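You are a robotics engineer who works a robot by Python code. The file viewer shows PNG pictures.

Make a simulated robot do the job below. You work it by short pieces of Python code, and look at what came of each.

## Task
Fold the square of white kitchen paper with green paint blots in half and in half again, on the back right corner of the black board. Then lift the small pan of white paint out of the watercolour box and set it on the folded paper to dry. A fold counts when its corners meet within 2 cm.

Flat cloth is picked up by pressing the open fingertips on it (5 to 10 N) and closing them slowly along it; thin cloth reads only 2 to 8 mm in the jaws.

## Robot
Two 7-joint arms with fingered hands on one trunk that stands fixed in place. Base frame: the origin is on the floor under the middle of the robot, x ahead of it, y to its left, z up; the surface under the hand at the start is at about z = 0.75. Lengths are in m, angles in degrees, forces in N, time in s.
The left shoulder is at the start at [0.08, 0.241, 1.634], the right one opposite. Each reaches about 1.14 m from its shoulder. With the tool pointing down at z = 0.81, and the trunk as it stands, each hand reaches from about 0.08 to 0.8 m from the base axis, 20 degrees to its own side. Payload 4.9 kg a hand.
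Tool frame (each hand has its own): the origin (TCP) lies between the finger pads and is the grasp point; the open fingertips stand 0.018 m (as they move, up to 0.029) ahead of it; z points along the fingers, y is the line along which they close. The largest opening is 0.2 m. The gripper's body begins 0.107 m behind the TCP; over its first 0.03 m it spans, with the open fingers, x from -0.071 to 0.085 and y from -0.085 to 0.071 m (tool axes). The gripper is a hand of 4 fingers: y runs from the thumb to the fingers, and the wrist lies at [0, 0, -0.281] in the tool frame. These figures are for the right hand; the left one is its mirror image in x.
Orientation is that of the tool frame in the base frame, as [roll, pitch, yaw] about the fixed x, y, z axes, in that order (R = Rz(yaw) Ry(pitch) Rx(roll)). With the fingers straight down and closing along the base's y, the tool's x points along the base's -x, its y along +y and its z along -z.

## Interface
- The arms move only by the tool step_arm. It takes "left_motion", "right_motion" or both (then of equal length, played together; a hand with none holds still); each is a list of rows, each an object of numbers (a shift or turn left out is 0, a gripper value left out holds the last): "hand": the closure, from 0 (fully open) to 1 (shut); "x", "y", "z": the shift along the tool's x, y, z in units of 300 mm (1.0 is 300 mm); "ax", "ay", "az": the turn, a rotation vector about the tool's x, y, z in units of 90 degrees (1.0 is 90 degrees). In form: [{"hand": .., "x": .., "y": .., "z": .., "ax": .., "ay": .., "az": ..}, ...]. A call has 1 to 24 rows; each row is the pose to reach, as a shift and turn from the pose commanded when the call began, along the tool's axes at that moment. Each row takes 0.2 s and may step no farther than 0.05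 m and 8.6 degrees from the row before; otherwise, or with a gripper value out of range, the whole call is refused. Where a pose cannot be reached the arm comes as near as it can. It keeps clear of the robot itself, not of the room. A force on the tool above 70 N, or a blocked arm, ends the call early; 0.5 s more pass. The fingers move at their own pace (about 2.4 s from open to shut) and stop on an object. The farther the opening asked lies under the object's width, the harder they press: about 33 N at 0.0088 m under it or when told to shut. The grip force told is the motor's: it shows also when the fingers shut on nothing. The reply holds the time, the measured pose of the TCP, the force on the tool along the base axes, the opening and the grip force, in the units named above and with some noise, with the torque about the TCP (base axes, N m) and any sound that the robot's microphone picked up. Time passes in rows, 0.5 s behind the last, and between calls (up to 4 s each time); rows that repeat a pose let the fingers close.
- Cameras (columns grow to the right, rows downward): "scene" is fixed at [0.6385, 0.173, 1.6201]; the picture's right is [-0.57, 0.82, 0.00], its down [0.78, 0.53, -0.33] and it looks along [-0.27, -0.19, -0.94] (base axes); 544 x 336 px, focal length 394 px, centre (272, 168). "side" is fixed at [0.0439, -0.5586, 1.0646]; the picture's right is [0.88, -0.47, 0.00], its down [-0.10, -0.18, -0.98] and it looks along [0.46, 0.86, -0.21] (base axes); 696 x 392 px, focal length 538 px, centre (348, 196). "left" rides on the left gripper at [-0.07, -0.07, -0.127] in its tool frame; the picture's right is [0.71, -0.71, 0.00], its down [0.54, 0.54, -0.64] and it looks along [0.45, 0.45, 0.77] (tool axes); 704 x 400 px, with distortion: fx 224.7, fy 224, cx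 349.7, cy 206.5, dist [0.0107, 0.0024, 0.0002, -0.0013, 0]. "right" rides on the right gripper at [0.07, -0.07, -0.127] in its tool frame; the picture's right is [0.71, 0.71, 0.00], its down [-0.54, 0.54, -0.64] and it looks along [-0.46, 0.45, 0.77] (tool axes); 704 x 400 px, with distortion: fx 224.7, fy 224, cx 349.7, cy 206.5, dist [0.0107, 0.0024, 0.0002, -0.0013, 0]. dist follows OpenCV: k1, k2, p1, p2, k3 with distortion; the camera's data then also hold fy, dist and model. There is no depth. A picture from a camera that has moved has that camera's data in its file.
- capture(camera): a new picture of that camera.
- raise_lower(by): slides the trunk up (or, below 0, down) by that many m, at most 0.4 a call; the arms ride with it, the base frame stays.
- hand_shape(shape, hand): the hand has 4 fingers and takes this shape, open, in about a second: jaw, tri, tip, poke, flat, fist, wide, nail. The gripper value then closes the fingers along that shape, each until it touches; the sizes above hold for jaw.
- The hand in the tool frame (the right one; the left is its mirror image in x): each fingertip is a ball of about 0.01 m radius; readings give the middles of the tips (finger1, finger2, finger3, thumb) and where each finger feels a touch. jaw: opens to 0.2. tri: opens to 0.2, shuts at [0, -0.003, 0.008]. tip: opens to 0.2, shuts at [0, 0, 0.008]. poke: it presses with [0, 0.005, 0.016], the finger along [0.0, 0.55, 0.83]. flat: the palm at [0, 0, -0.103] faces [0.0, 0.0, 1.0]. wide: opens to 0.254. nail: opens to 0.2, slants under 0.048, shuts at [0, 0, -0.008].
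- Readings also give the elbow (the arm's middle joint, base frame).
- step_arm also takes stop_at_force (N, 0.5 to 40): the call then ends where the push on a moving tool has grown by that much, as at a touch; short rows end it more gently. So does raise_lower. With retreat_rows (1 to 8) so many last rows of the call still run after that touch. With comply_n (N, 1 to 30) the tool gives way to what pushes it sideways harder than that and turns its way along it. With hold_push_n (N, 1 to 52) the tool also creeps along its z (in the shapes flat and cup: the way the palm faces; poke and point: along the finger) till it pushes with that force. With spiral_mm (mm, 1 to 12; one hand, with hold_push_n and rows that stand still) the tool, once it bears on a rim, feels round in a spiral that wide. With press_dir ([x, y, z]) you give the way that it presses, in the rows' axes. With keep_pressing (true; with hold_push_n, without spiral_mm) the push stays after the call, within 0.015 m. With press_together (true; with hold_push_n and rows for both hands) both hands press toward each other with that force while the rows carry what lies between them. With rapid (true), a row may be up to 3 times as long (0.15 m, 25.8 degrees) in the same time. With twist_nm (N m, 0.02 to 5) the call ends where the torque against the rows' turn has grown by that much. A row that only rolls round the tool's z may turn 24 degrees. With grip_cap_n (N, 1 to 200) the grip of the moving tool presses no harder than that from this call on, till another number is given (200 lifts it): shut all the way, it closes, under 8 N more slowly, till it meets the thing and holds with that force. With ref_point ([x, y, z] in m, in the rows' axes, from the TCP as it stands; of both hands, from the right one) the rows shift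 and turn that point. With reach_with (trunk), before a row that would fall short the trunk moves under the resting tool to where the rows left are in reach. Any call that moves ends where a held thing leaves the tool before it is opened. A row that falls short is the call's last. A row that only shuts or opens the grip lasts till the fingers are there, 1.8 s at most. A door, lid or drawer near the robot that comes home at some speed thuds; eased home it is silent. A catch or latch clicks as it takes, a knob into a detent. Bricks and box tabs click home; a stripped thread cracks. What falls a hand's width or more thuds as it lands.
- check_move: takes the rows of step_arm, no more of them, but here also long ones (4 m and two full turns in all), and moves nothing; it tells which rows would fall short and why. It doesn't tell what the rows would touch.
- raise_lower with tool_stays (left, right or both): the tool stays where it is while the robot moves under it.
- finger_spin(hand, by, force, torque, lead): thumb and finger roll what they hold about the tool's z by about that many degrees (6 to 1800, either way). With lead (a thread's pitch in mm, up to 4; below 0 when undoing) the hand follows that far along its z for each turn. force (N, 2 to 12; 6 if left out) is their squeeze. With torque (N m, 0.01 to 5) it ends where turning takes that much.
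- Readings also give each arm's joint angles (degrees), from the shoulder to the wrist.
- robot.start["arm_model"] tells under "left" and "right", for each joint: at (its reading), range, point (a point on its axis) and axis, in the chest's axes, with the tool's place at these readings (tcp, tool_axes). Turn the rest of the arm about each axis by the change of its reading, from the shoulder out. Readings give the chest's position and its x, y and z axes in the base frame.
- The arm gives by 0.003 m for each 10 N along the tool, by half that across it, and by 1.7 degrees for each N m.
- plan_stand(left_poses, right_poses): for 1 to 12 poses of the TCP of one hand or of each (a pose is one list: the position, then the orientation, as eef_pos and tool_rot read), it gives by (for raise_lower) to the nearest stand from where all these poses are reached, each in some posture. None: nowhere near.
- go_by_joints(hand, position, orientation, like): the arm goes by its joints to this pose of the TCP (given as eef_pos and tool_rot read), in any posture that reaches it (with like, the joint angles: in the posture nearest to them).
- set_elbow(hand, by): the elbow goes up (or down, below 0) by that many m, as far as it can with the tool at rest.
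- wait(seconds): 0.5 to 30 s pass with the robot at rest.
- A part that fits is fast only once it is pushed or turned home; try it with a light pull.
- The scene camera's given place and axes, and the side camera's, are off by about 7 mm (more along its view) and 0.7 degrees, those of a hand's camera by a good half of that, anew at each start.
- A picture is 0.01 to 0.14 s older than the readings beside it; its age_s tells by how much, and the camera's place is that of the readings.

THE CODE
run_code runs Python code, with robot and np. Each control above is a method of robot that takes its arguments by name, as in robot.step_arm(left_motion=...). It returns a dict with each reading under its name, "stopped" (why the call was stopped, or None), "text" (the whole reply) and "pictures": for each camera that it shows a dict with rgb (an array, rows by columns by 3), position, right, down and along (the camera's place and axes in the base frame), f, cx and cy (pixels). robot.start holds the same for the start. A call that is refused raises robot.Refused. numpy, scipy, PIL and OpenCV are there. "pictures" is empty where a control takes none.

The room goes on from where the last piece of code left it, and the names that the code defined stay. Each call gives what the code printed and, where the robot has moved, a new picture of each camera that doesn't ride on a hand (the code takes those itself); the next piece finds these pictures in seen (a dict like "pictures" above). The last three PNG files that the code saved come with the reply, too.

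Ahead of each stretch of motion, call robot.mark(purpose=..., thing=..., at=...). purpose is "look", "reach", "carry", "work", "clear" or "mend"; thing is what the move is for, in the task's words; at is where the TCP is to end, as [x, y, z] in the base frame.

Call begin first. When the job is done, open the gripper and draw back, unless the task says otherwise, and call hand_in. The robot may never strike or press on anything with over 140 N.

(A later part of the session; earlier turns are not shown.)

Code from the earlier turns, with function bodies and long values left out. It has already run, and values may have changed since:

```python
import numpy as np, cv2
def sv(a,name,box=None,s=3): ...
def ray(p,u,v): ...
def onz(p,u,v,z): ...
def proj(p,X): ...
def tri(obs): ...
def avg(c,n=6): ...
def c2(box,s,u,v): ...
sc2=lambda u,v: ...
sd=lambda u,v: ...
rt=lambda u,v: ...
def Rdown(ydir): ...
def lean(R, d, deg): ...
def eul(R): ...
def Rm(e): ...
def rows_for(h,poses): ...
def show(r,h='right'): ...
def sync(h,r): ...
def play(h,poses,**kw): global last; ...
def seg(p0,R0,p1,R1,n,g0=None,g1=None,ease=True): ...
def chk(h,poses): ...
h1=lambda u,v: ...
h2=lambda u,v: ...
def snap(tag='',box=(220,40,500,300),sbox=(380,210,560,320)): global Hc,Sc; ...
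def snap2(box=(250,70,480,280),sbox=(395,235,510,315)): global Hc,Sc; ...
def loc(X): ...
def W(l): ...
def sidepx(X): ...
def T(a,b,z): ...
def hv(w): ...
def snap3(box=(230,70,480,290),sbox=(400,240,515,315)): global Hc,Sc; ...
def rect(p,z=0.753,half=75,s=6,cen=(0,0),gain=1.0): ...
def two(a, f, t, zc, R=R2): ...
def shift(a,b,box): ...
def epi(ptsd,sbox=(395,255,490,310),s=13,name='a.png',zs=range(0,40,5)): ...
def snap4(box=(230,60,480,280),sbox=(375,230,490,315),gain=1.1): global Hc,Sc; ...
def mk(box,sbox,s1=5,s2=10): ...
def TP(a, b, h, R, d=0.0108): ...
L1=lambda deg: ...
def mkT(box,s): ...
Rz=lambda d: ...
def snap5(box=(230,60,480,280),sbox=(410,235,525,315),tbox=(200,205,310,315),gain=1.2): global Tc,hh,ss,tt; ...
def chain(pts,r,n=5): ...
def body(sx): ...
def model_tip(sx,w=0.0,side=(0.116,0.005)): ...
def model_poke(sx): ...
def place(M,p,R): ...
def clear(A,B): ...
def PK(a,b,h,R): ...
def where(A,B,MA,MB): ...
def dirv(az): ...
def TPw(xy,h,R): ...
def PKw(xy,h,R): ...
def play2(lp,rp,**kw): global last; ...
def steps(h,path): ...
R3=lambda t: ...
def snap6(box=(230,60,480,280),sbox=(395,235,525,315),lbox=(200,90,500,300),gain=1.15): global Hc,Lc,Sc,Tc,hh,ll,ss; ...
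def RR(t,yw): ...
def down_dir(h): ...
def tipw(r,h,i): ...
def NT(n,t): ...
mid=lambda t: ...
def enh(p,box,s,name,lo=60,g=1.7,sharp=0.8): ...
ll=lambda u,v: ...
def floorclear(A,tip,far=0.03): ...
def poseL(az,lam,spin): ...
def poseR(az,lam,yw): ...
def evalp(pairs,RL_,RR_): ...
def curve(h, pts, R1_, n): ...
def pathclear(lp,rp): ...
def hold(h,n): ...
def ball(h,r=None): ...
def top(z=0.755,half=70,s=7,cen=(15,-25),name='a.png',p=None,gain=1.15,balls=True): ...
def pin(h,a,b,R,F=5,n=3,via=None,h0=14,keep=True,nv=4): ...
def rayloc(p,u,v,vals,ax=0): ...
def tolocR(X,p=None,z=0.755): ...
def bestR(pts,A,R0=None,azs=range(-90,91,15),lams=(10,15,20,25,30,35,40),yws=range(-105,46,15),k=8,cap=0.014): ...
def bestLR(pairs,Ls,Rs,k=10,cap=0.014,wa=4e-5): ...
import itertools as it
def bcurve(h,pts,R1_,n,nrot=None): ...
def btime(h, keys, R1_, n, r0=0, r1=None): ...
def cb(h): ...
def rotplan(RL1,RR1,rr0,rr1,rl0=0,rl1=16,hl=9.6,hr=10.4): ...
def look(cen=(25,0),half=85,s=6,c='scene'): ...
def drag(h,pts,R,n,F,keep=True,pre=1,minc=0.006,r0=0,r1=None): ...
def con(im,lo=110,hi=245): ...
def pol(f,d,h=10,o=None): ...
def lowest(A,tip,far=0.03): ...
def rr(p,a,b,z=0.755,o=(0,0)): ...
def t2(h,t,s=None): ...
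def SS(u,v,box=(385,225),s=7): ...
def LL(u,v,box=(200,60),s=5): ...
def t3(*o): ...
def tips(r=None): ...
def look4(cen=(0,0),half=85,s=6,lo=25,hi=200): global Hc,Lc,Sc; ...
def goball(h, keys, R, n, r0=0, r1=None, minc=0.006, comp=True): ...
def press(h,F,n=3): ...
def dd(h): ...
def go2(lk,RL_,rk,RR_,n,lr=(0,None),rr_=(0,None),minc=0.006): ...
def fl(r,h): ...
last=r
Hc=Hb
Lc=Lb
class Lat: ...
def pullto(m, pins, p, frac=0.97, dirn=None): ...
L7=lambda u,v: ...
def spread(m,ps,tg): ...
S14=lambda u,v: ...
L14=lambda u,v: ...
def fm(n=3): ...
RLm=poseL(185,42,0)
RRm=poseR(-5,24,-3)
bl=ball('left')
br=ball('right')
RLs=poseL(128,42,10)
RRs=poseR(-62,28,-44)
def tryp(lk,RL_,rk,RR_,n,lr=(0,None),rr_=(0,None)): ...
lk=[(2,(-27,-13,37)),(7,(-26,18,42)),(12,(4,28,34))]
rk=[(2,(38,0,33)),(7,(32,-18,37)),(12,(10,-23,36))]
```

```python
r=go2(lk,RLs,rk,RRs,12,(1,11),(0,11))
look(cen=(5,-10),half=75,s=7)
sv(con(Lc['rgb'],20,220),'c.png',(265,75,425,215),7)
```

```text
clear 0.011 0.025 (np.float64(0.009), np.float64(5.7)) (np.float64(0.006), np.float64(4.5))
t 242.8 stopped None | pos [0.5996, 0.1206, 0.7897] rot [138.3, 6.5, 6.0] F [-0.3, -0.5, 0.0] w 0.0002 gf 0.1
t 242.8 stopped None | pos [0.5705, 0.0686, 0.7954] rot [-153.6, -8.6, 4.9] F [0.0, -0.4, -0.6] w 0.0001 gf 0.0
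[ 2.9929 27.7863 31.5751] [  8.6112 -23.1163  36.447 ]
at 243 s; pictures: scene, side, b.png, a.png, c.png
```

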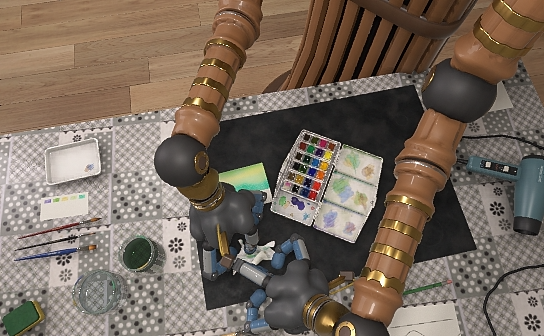

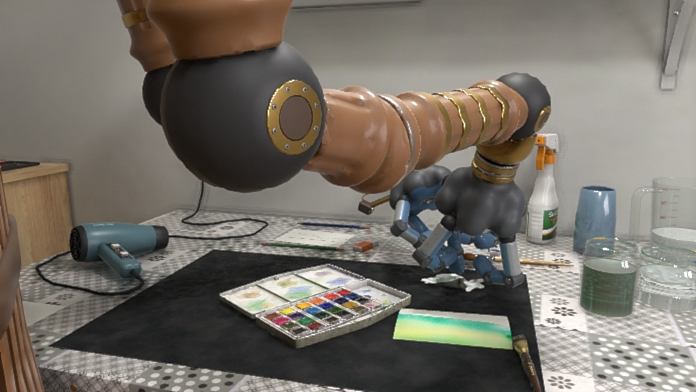

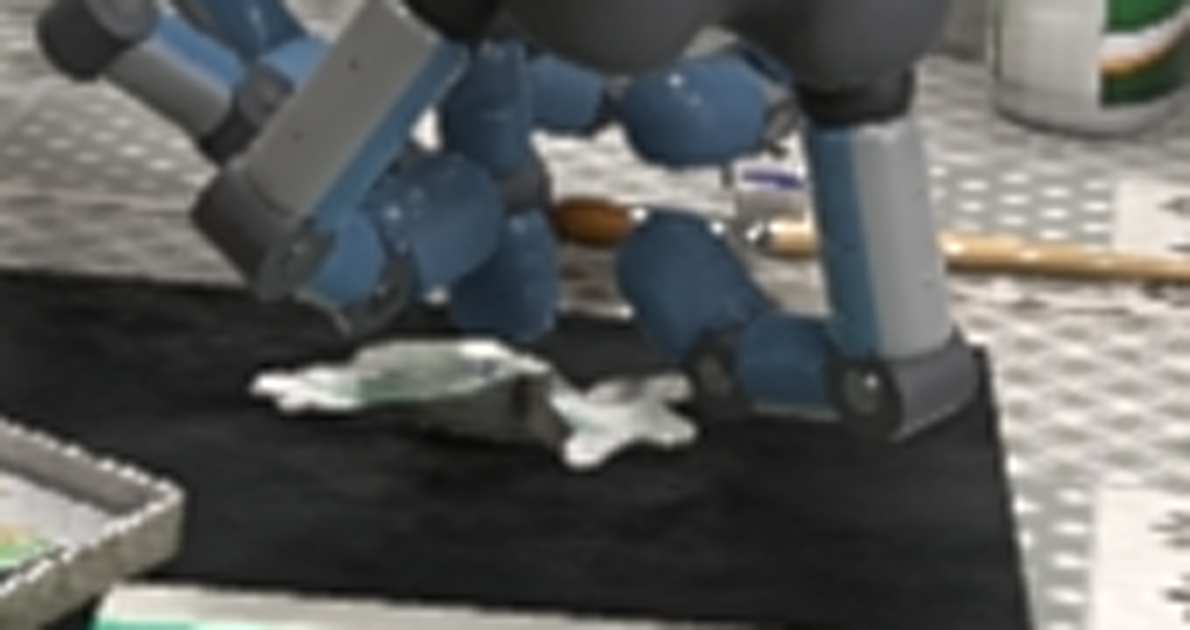

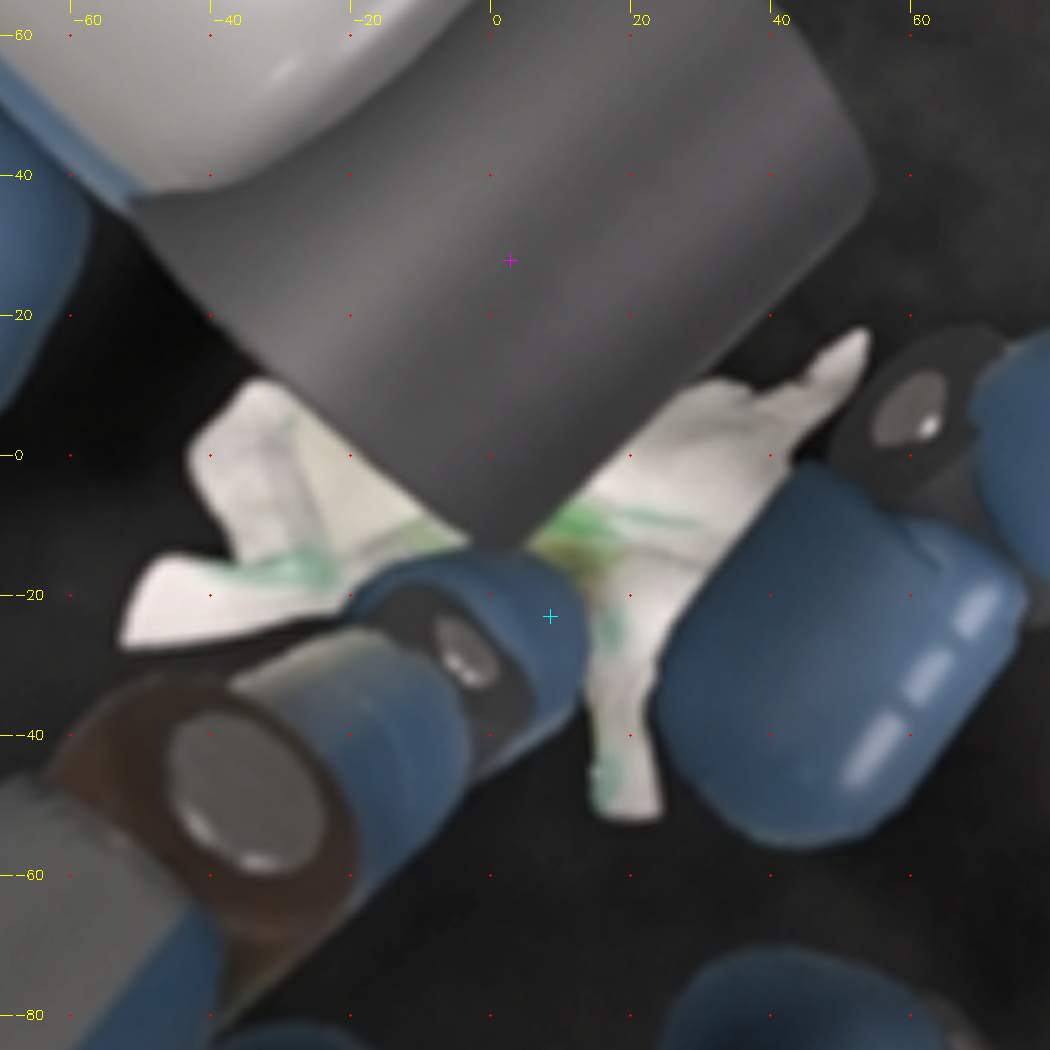

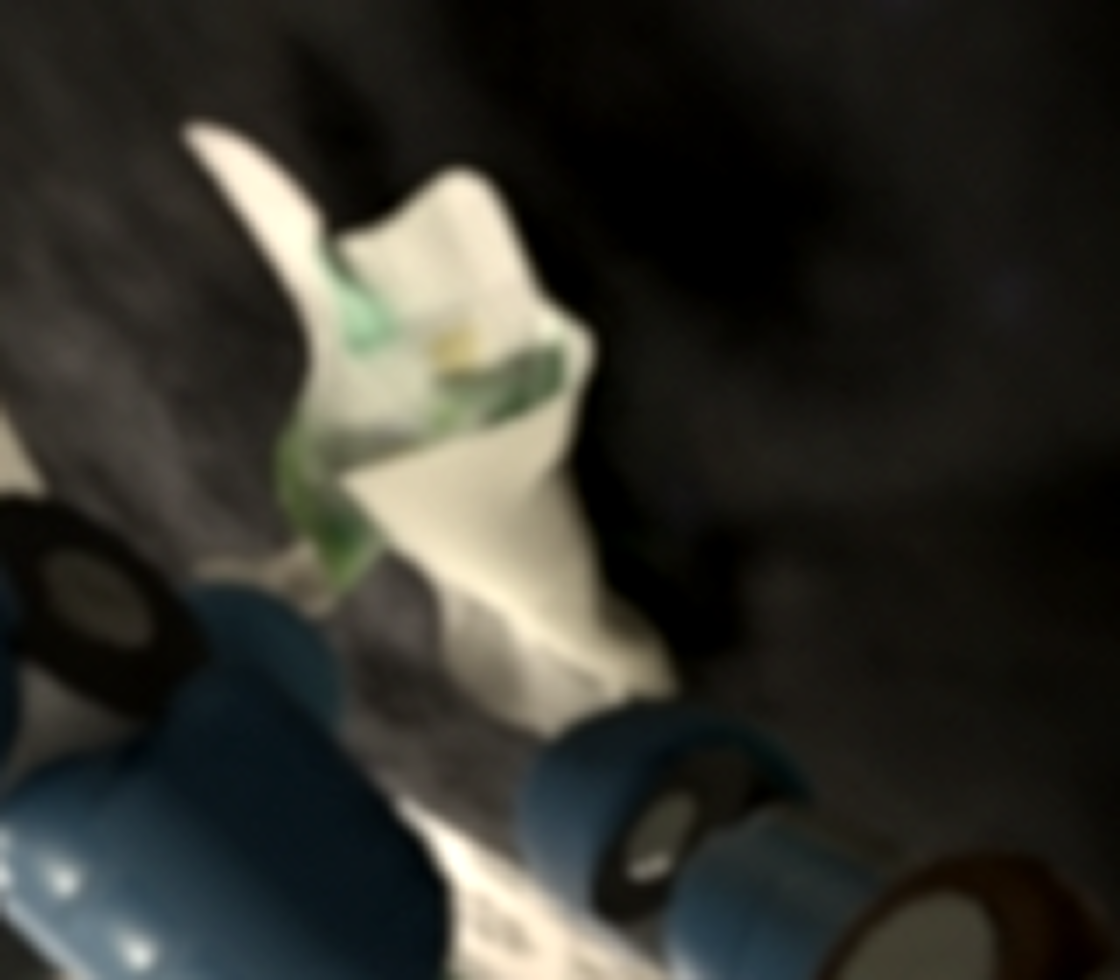

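```python
lk=[(3,(18,13,29)),(6,(24,7,19)),(8,(23,10,13))];rk=[(4,(6,-19,32)),(8,(6,-17,27))]
tryp(lk,RLs,rk,RRs,8)
robot.mark(purpose="mend",thing="kitchen paper",at=[float(x) for x in W((23,10,10))])
r=go2(lk,RLs,rk,RRs,8)
r=press('left',7,3)
look(cen=(5,-10),half=75,s=7)
sv(con(Lc['rgb'],20,220),'c.png',(265,75,425,215),7)
```

```text
[ 0.013  0.006  0.001 -0.004 -0.007 -0.01  -0.012 -0.012] 0.011 (np.float64(0.008), np.float64(0.0)) (np.float64(0.003), np.float64(0.0))
clear -0.012 0.011 (np.float64(0.008), np.float64(0.0)) (np.float64(0.003), np.float64(0.0))
Traceback (most recent call last):
  File "code175", line 4, in <module>
    r=go2(lk,RLs,rk,RRs,8)
  File "code139", line 7, in go2
    assert pc[0].min()>minc and pc[1].min()>0.001
           ^^^^^^^^^^^^^^^^^^^^^^^^^^^^^^^^^^^^^^
AssertionError
at 243 s; pictures: none, as the robot has not moved
```

```python
Ls=list(it.product(range(95,156,10),(38,42,46),(-30,-20,-10,0,10,20)))
Rs=list(it.product(range(-105,-44,15),(22,28),range(-90,-14,15)))
res=bestLR([((23,10,10),(6,-15,18)),((23,10,10),(1,-26,10)),((23,10,10),(-10,-50,10))],Ls,Rs,k=12,cap=0.018)
```

```text
0.0079 0.009 0.008 0.005 (125, 42, 10) (-75, 28, -75) 2 30 1 -5
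0.0079 0.009 0.005 0.005 (125, 46, 10) (-75, 28, -75) 4 30 1 -5
0.0078 0.009 0.005 0.006 (125, 46, 10) (-90, 28, -75) 4 30 8 -4
0.0077 0.009 0.008 0.006 (115, 42, 20) (-60, 28, -75) 8 31 -4 -8
0.0077 0.009 0.008 0.005 (115, 42, 20) (-75, 28, -75) 8 30 1 -5
0.0077 0.009 0.006 0.006 (125, 46, 20) (-60, 28, -75) 9 31 -4 -8
0.0077 0.009 0.006 0.006 (115, 46, 20) (-90, 28, -75) 9 30 8 -4
0.0077 0.009 0.006 0.005 (115, 46, 20) (-75, 28, -75) 9 30 1 -5
0.0076 0.009 0.006 0.013 (115, 46, 20) (-60, 22, -75) 9 31 -1 -13
0.0076 0.009 0.006 0.012 (115, 46, 20) (-75, 22, -75) 9 30 2 -11
0.0076 0.009 0.006 0.006 (115, 46, 20) (-60, 28, -75) 9 31 -4 -8
0.0075 0.009 0.005 0.006 (115, 46, 10) (-90, 28, -75) 13 30 8 -4
at 243 s; pictures: none, as the robot has not moved
```

```python
RLs=poseL(120,43,14);RRs=poseR(-76,27,-75)
lk=[(2,(5,27,31)),(5,(18,15,29)),(8,(24,8,19)),(10,(23,10,13))];rk=[(5,(4,-25,34)),(10,(5,-19,30))]
tryp(lk,RLs,rk,RRs,10,(0,5),(0,6))
chk('right',btime('right',rk,RRs,10,0,6))
```

```text
[0.024 0.026 0.026 0.023 0.02  0.018 0.014 0.01  0.009 0.008] 0.011 (np.float64(0.008), np.float64(1.3)) (np.float64(0.002), np.float64(5.7))
every row is in reach
right fingertips at the last pose, as now bent (base frame): [[0.593, 0.046, 0.822], [0.55, 0.032, 0.807], [0.531, 0.074, 0.822], [0.571, 0.079, 0.781]]
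at 243 s; pictures: scene, side
```

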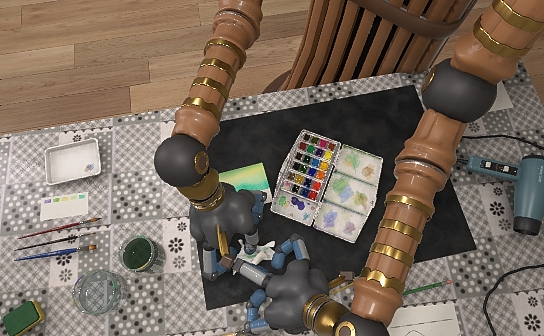

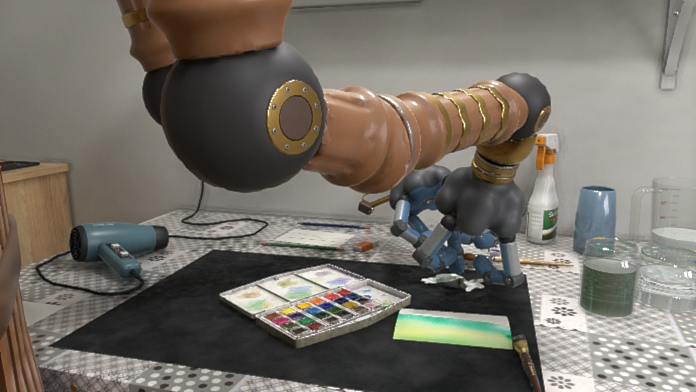

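```python
r=go2(lk,RLs,rk,RRs,10,(0,5),(0,6))
r=press('left',7,3)
look(cen=(5,-10),half=75,s=7)
sv(con(Lc['rgb'],20,220),'c.png',(265,75,425,215),7)
```

```text
clear 0.008 0.011 (np.float64(0.008), np.float64(1.3)) (np.float64(0.002), np.float64(5.7))
t 245.1 stopped None | pos [0.6038, 0.0941, 0.7687] rot [138.0, 9.7, 1.1] F [1.1, -1.6, -0.6] w 0.0002 gf 0.1
t 245.1 stopped None | pos [0.5702, 0.0767, 0.7881] rot [-153.1, -0.6, -24.3] F [-0.6, -0.5, 0.6] w 0.0001 gf 0.1
[22.4492  9.4614 10.6493] [  4.3553 -16.8425  29.0609]
t 246.2 stopped None | pos [0.6046, 0.0956, 0.765] rot [138.0, 9.7, 1.1] F [-0.9, 0.4, 4.6] w 0.0002 gf 0.1
[23.7998  9.9361  9.917 ] [  4.1985 -17.1067  29.0616]
at 246 s; pictures: scene, side, b.png, a.png, c.png
```

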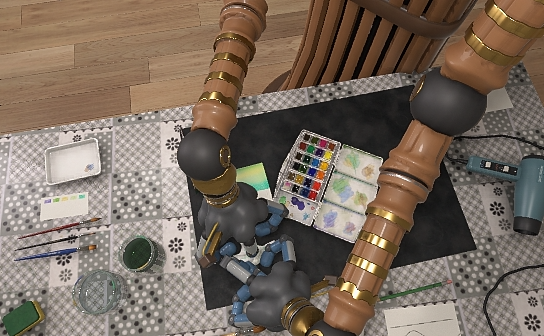

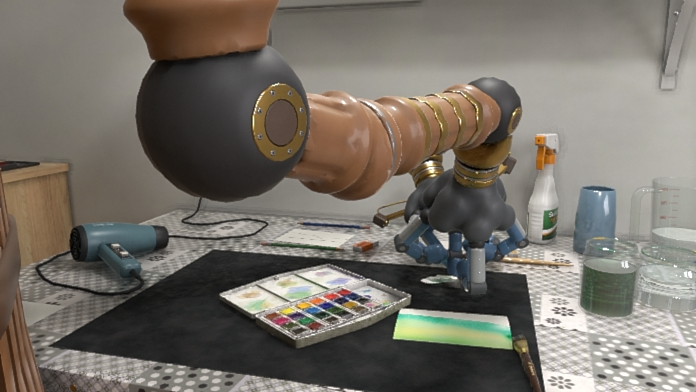

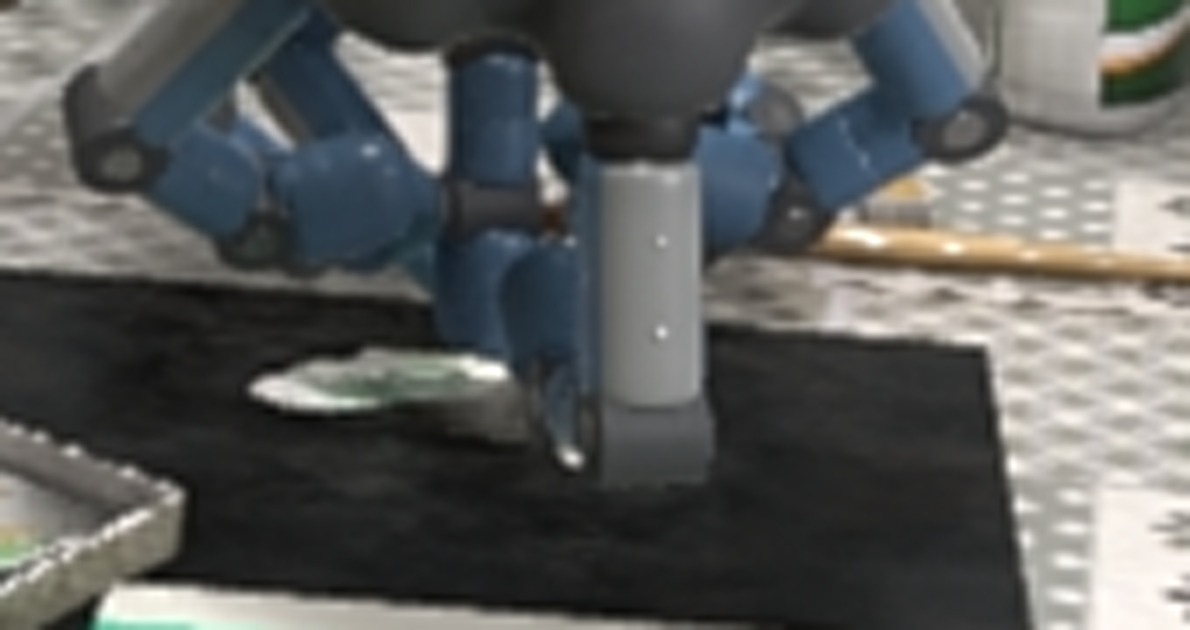

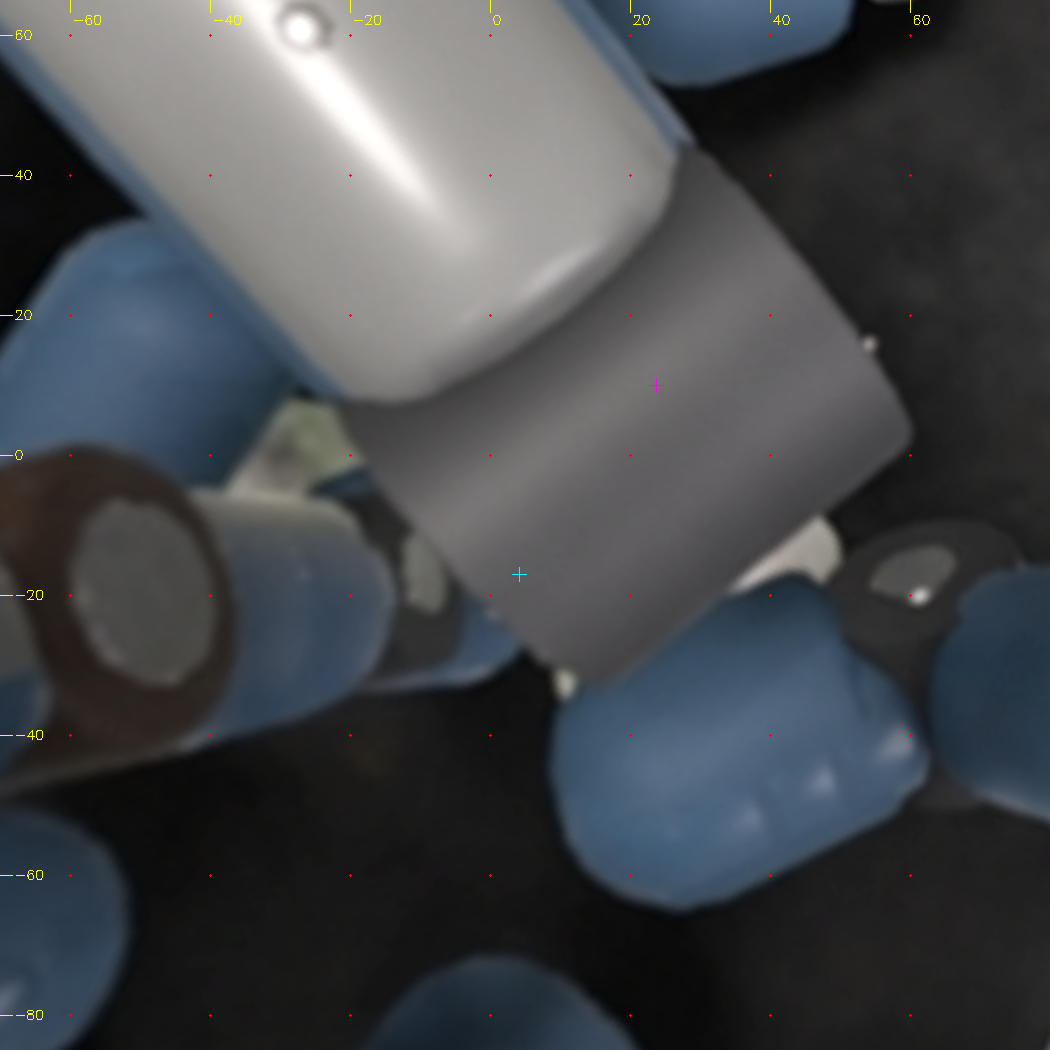

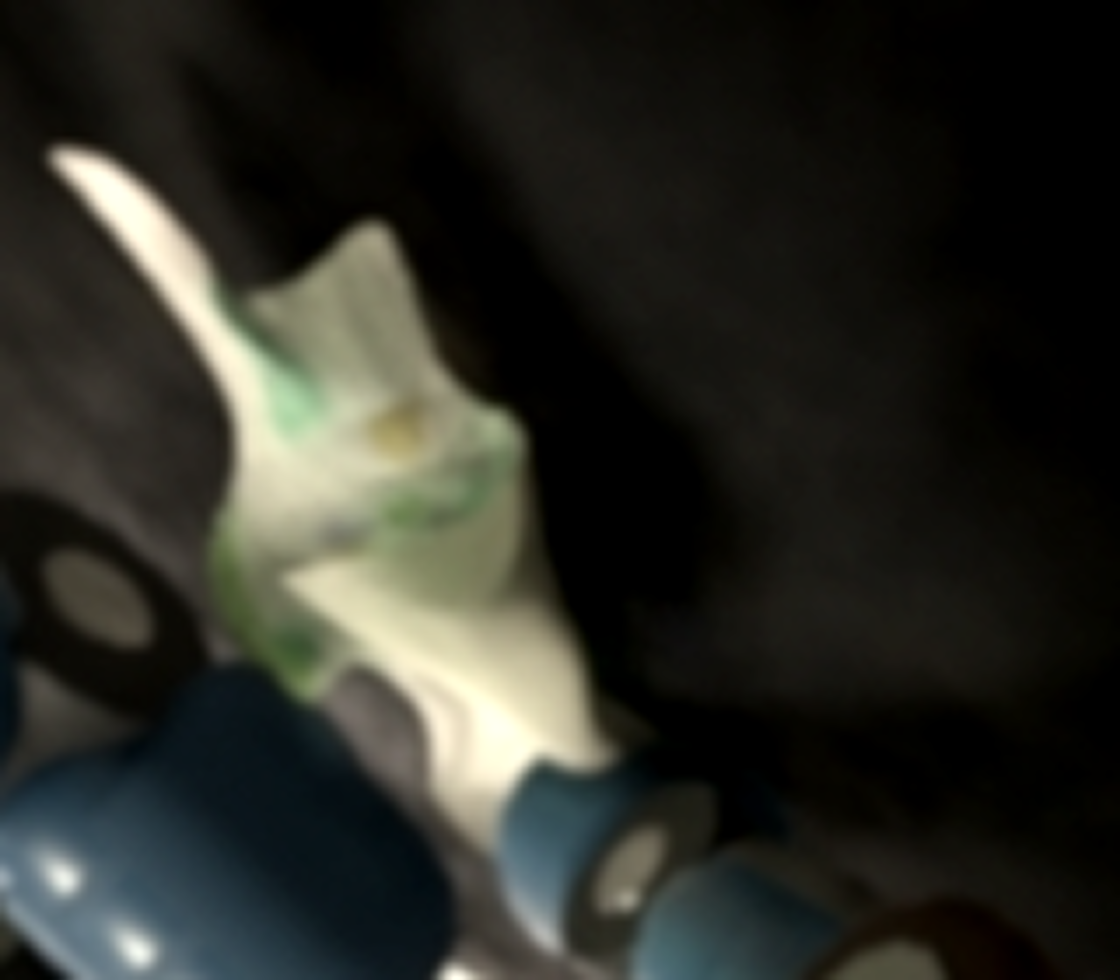

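```python
robot.mark(purpose="mend",thing="kitchen paper",at=[float(x) for x in W((0,-28,10))])
r=goball('right',[(3,(5,-17,17)),(6,(0,-27.5,12))],RRs,6)
r=press('right',5,2)
look(cen=(5,-10),half=75,s=7)
sv(con(Lc['rgb'],20,220),'c.png',(245,75,405,215),7)
```

```text
clear 0.007 0.006 (np.float64(0.006), np.float64(0.0))
t 247.9 stopped None | pos [0.561, 0.0731, 0.7718] rot [-152.9, -0.7, -24.2] F [0.0, 0.1, 0.4] w 0.0001 gf 0.1
[23.5288  9.4903  9.4095] [ -0.4817 -25.4319  12.7757] [-1.8, -1.8, 10.0]
t 248.9 stopped None | pos [0.5614, 0.0725, 0.7693] rot [-152.9, -0.7, -24.2] F [-1.1, 0.2, 3.8] w 0.0001 gf 0.0
[23.6269  9.3416  9.5228] [  0.208  -25.6425  10.2757]
at 249 s; pictures: scene, side, b.png, a.png, c.png
```

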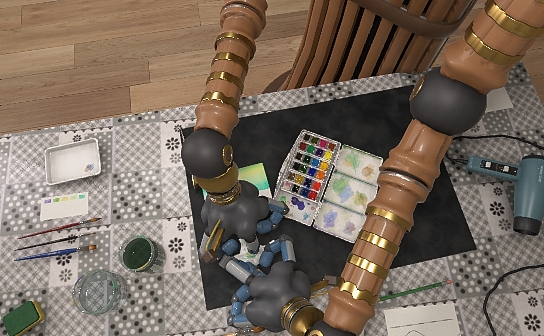

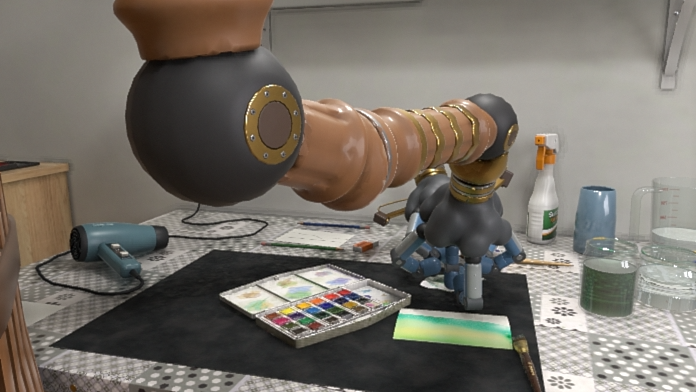

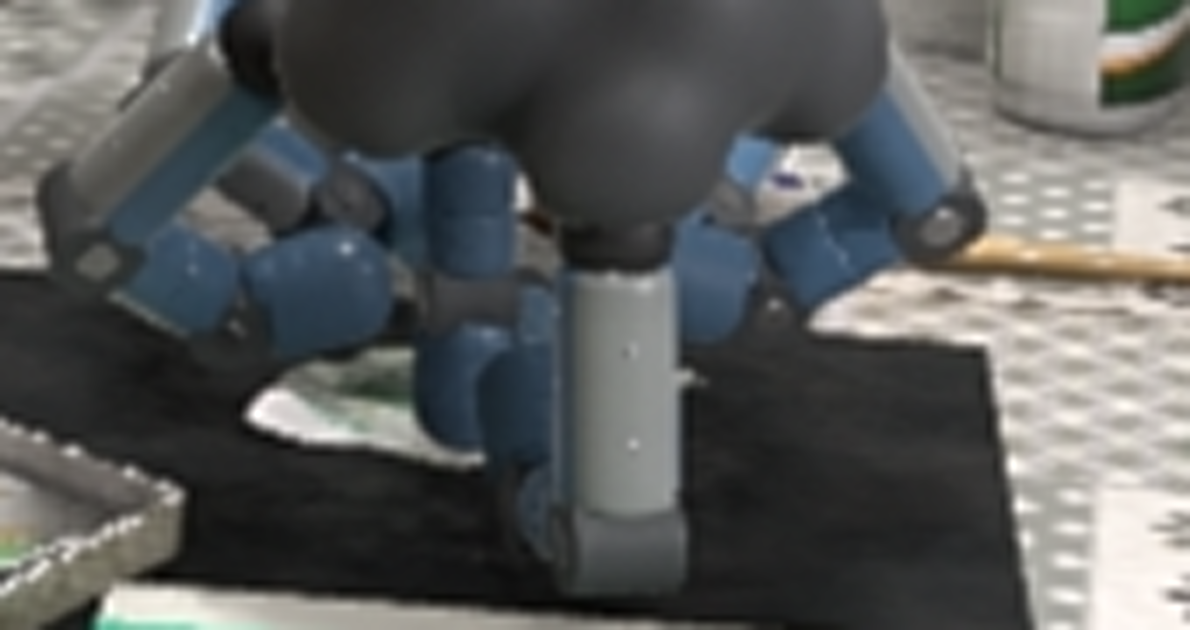

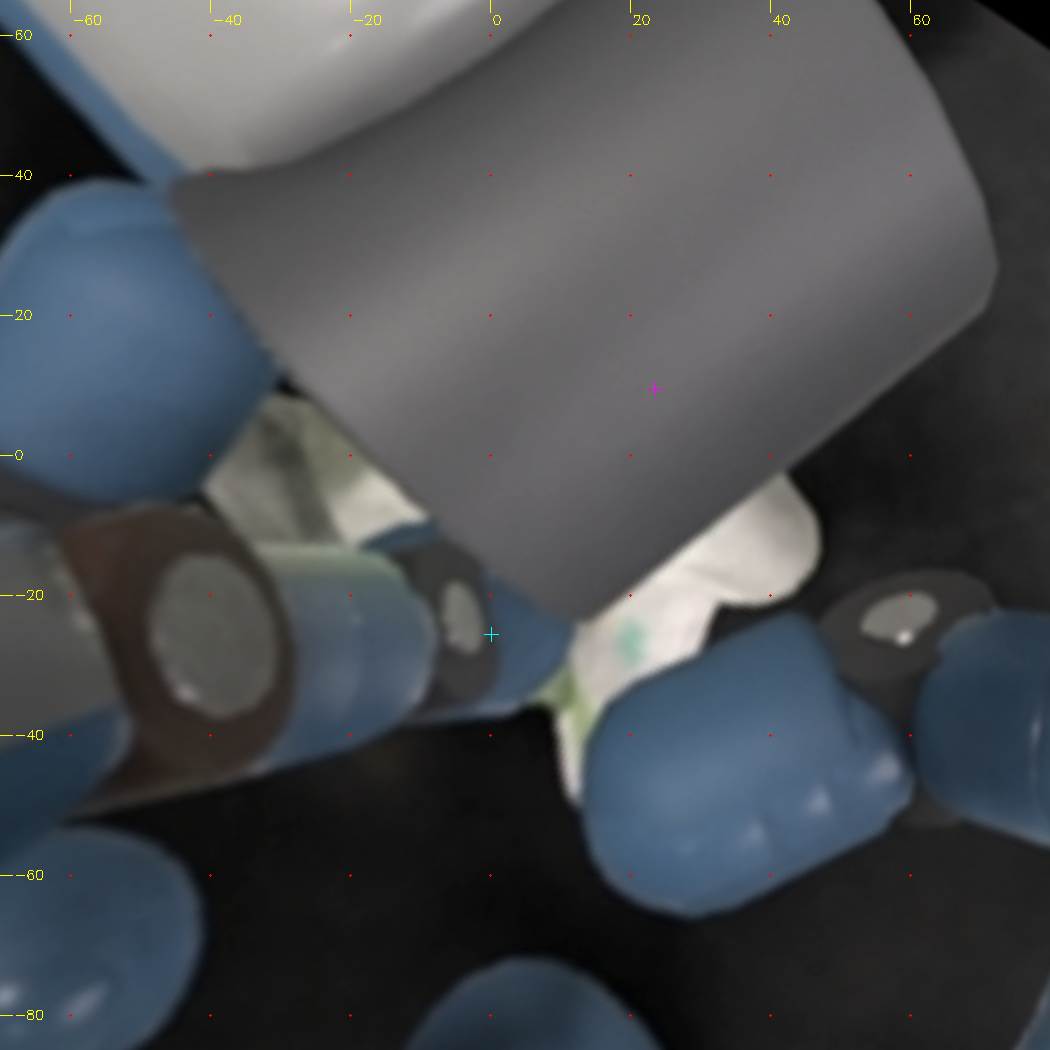

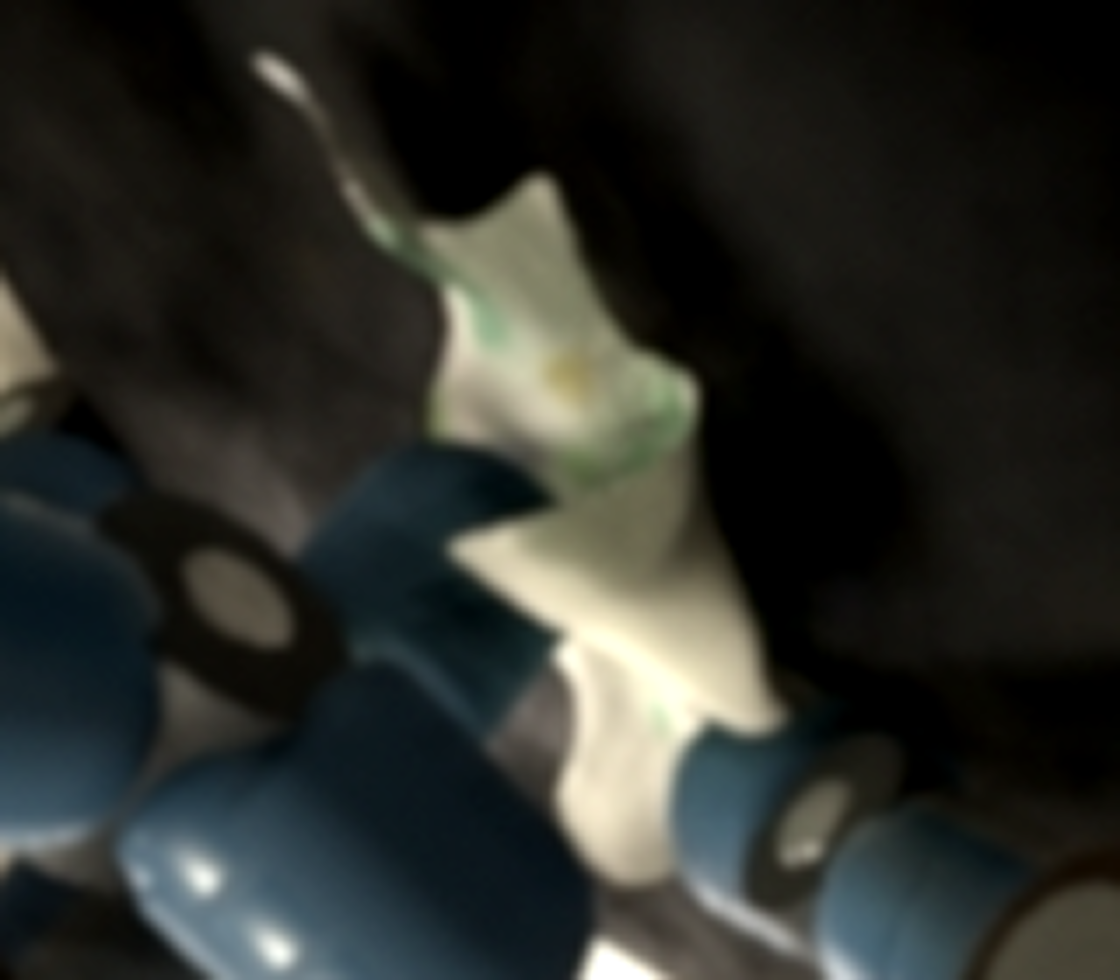

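```python
c=cb('left');u=(ball('left')-ball('right'))[:2];u/=np.linalg.norm(u)
robot.mark(purpose="mend",thing="kitchen paper",at=[float(x) for x in W((*(c[:2]+u*24),10))])
r=drag('left',[c[:2]+u*24],RLs,9,6,pre=0)
print(fl(r,'left'),fl(r,'right'),np.linalg.norm((ball('right')-ball('left'))[:2]))
look(cen=(10,-5),half=75,s=7)
sv(con(Lc['rgb'],20,220),'c.png',(245,75,405,215),7)
```

```text
clear 0.015 0.006 (np.float64(0.003), np.float64(0.0))
t 251.2 stopped None | pos [0.6272, 0.1008, 0.7684] rot [137.9, 9.4, 0.9] F [-0.9, -0.7, 3.4] w 0.0002 gf 0.1
[35.6212 30.557   8.8841] [  1.6572 -25.3602  10.4757] [0.0, 0.5, 5.4] 
[-0.3 -1.1  3.4] [-0.3  0.4  5.4] 65.42384202237754
at 251 s; pictures: scene, side, b.png, a.png, c.png
```

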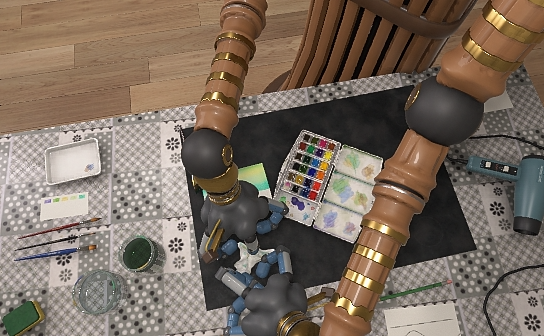

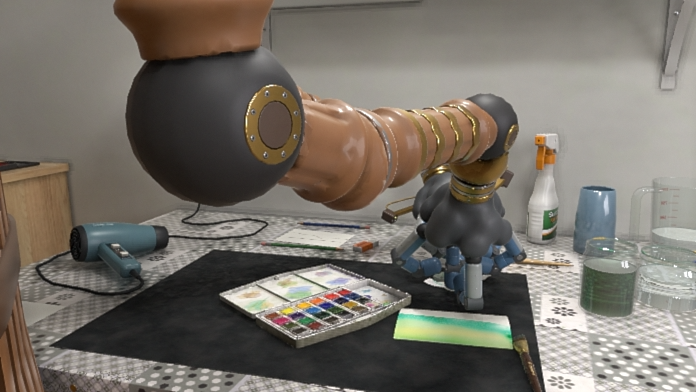

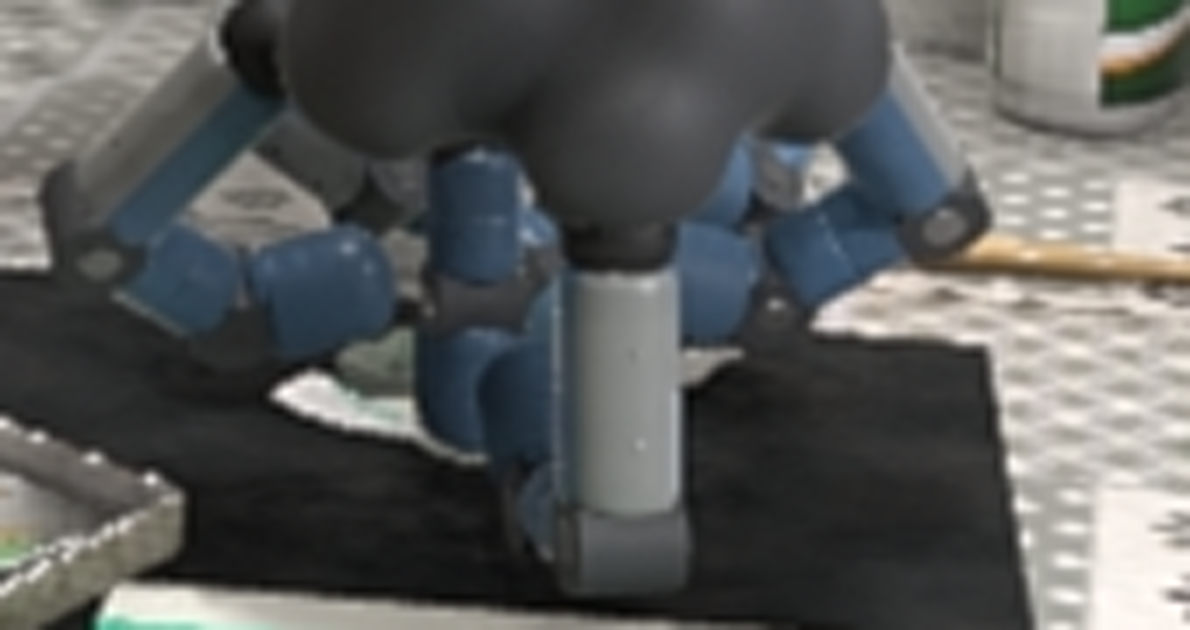

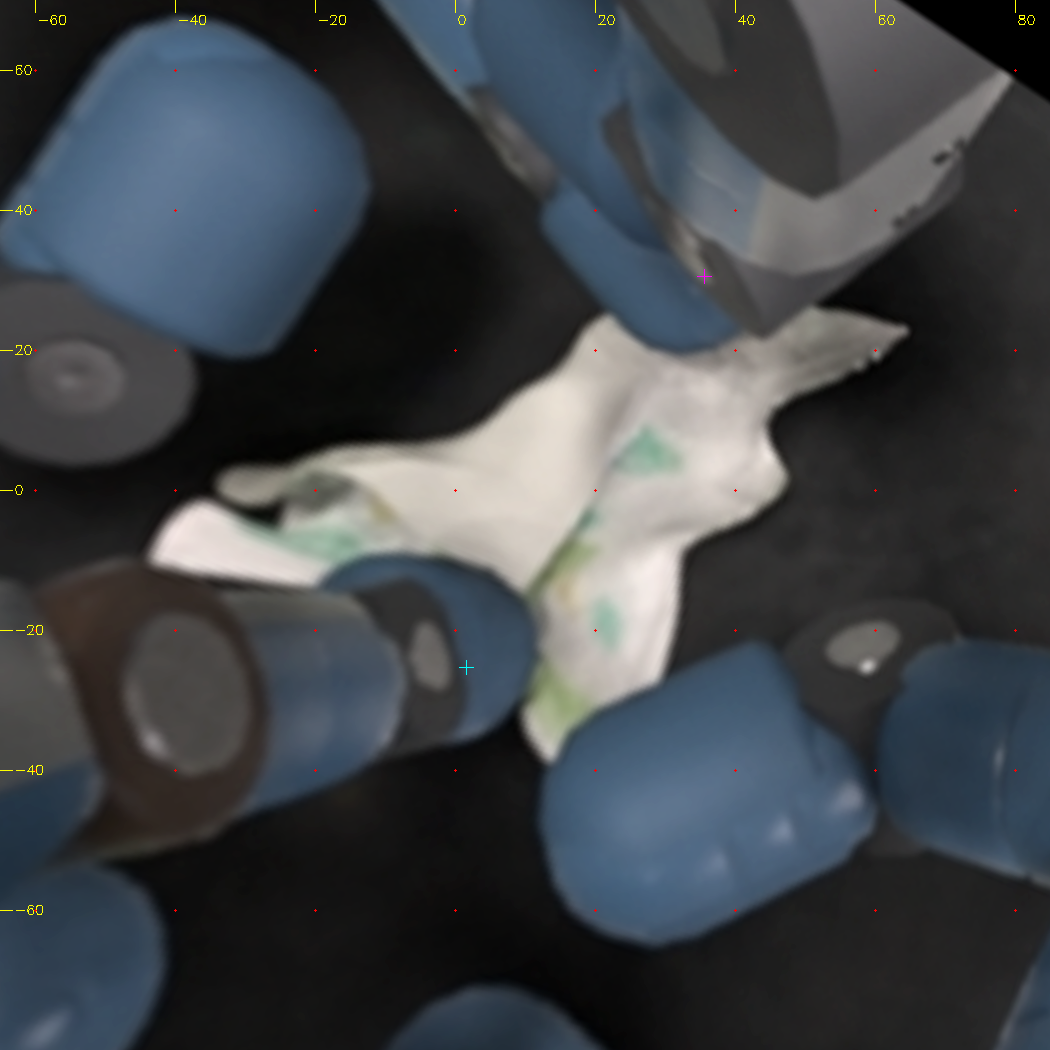

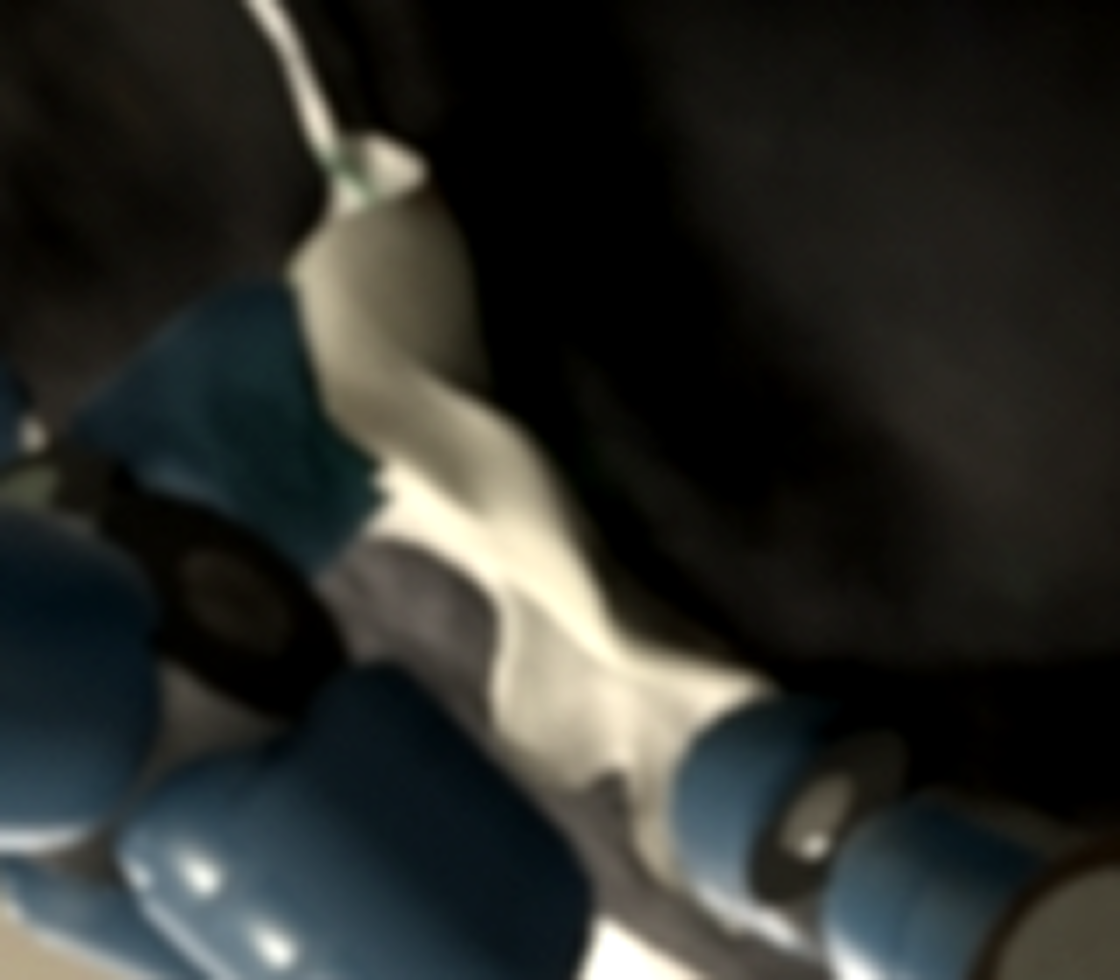

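```python
print('B',t3(rr(Hc,64.5,23),SS(742,352)))
bl=ball('left');br=ball('right')
lk=[(3,(bl[0],bl[1]+1,25)),(8,(40,58,28))];rk=[(3,(br[0]+1,br[1]-5,25)),(6,(16,-22,32)),(8,(25,-12,30))]
tryp(lk,RLs,rk,RRs,8)
Ls=list(it.product(range(100,171,10),(38,42,46),(-30,-15,0,15,30)))
Rs=list(it.product(range(-105,-29,15),(22,28),range(-90,-14,15)))
res=bestLR([((48,50,10),(26,-6,10)),((42,30,18),(26,-6,10)),((38,18,26),(26,-6,10))],Ls,Rs,k=8,cap=0.018)
```

```text
B (array([64.2, 21.7,  9.9]), [0.0004, 0.0004])
[0.021 0.023 0.026 0.028 0.031 0.035 0.039 0.042] 0.012 (np.float64(0.008), np.float64(0.0)) (np.float64(0.007), np.float64(0.1))
0.0055 0.007 0.005 0.009 (130, 46, 0) (-75, 28, -45) 10 29 15 2
0.0054 0.007 0.007 0.013 (120, 42, 0) (-105, 28, -60) 13 22 22 -3
0.0054 0.007 0.005 0.013 (120, 46, 0) (-105, 28, -60) 14 22 22 -3
0.0054 0.007 0.005 0.009 (120, 46, 0) (-75, 28, -45) 14 29 15 2
0.0053 0.006 0.004 0.009 (120, 46, 15) (-90, 28, -60) 3 17 15 -1
0.0051 0.007 0.005 0.013 (130, 46, -15) (-105, 28, -60) 23 22 22 -3
0.0051 0.007 0.003 0.013 (110, 42, 0) (-105, 28, -60) 22 22 22 -3
0.0051 0.007 0.003 0.009 (110, 42, 0) (-75, 28, -45) 22 29 15 2
at 251 s; pictures: none, as the robot has not moved
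```

```python
robot.mark(purpose="reach",thing="kitchen paper",at=[float(x) for x in W((25,-12,30))])
RLf=poseL(122,43,2);RRf=poseR(-92,27,-60)
r=go2(lk,RLf,rk,RRf,8,(2,8),(2,8))
look(cen=(10,-5),half=75,s=7)
sv(con(Lc['rgb'],20,220),'c.png',(225,45,405,205),6)
```

```text
clear 0.021 0.012 (np.float64(0.008), np.float64(2.0)) (np.float64(0.007), np.float64(3.4))
t 253.3 stopped None | pos [0.6477, 0.1229, 0.7844] rot [136.7, 1.2, -5.9] F [-0.1, 0.3, -1.7] w 0.0002 gf 0.0
t 253.3 stopped None | pos [0.5887, 0.071, 0.7854] rot [-156.8, -14.0, -12.3] F [1.2, -0.5, 0.4] w 0.0001 gf 0.1
[38.4359 59.3269 26.9387] [23.1727 -9.4052 26.4016]
at 253 s; pictures: scene, side, b.png, a.png, c.png
```

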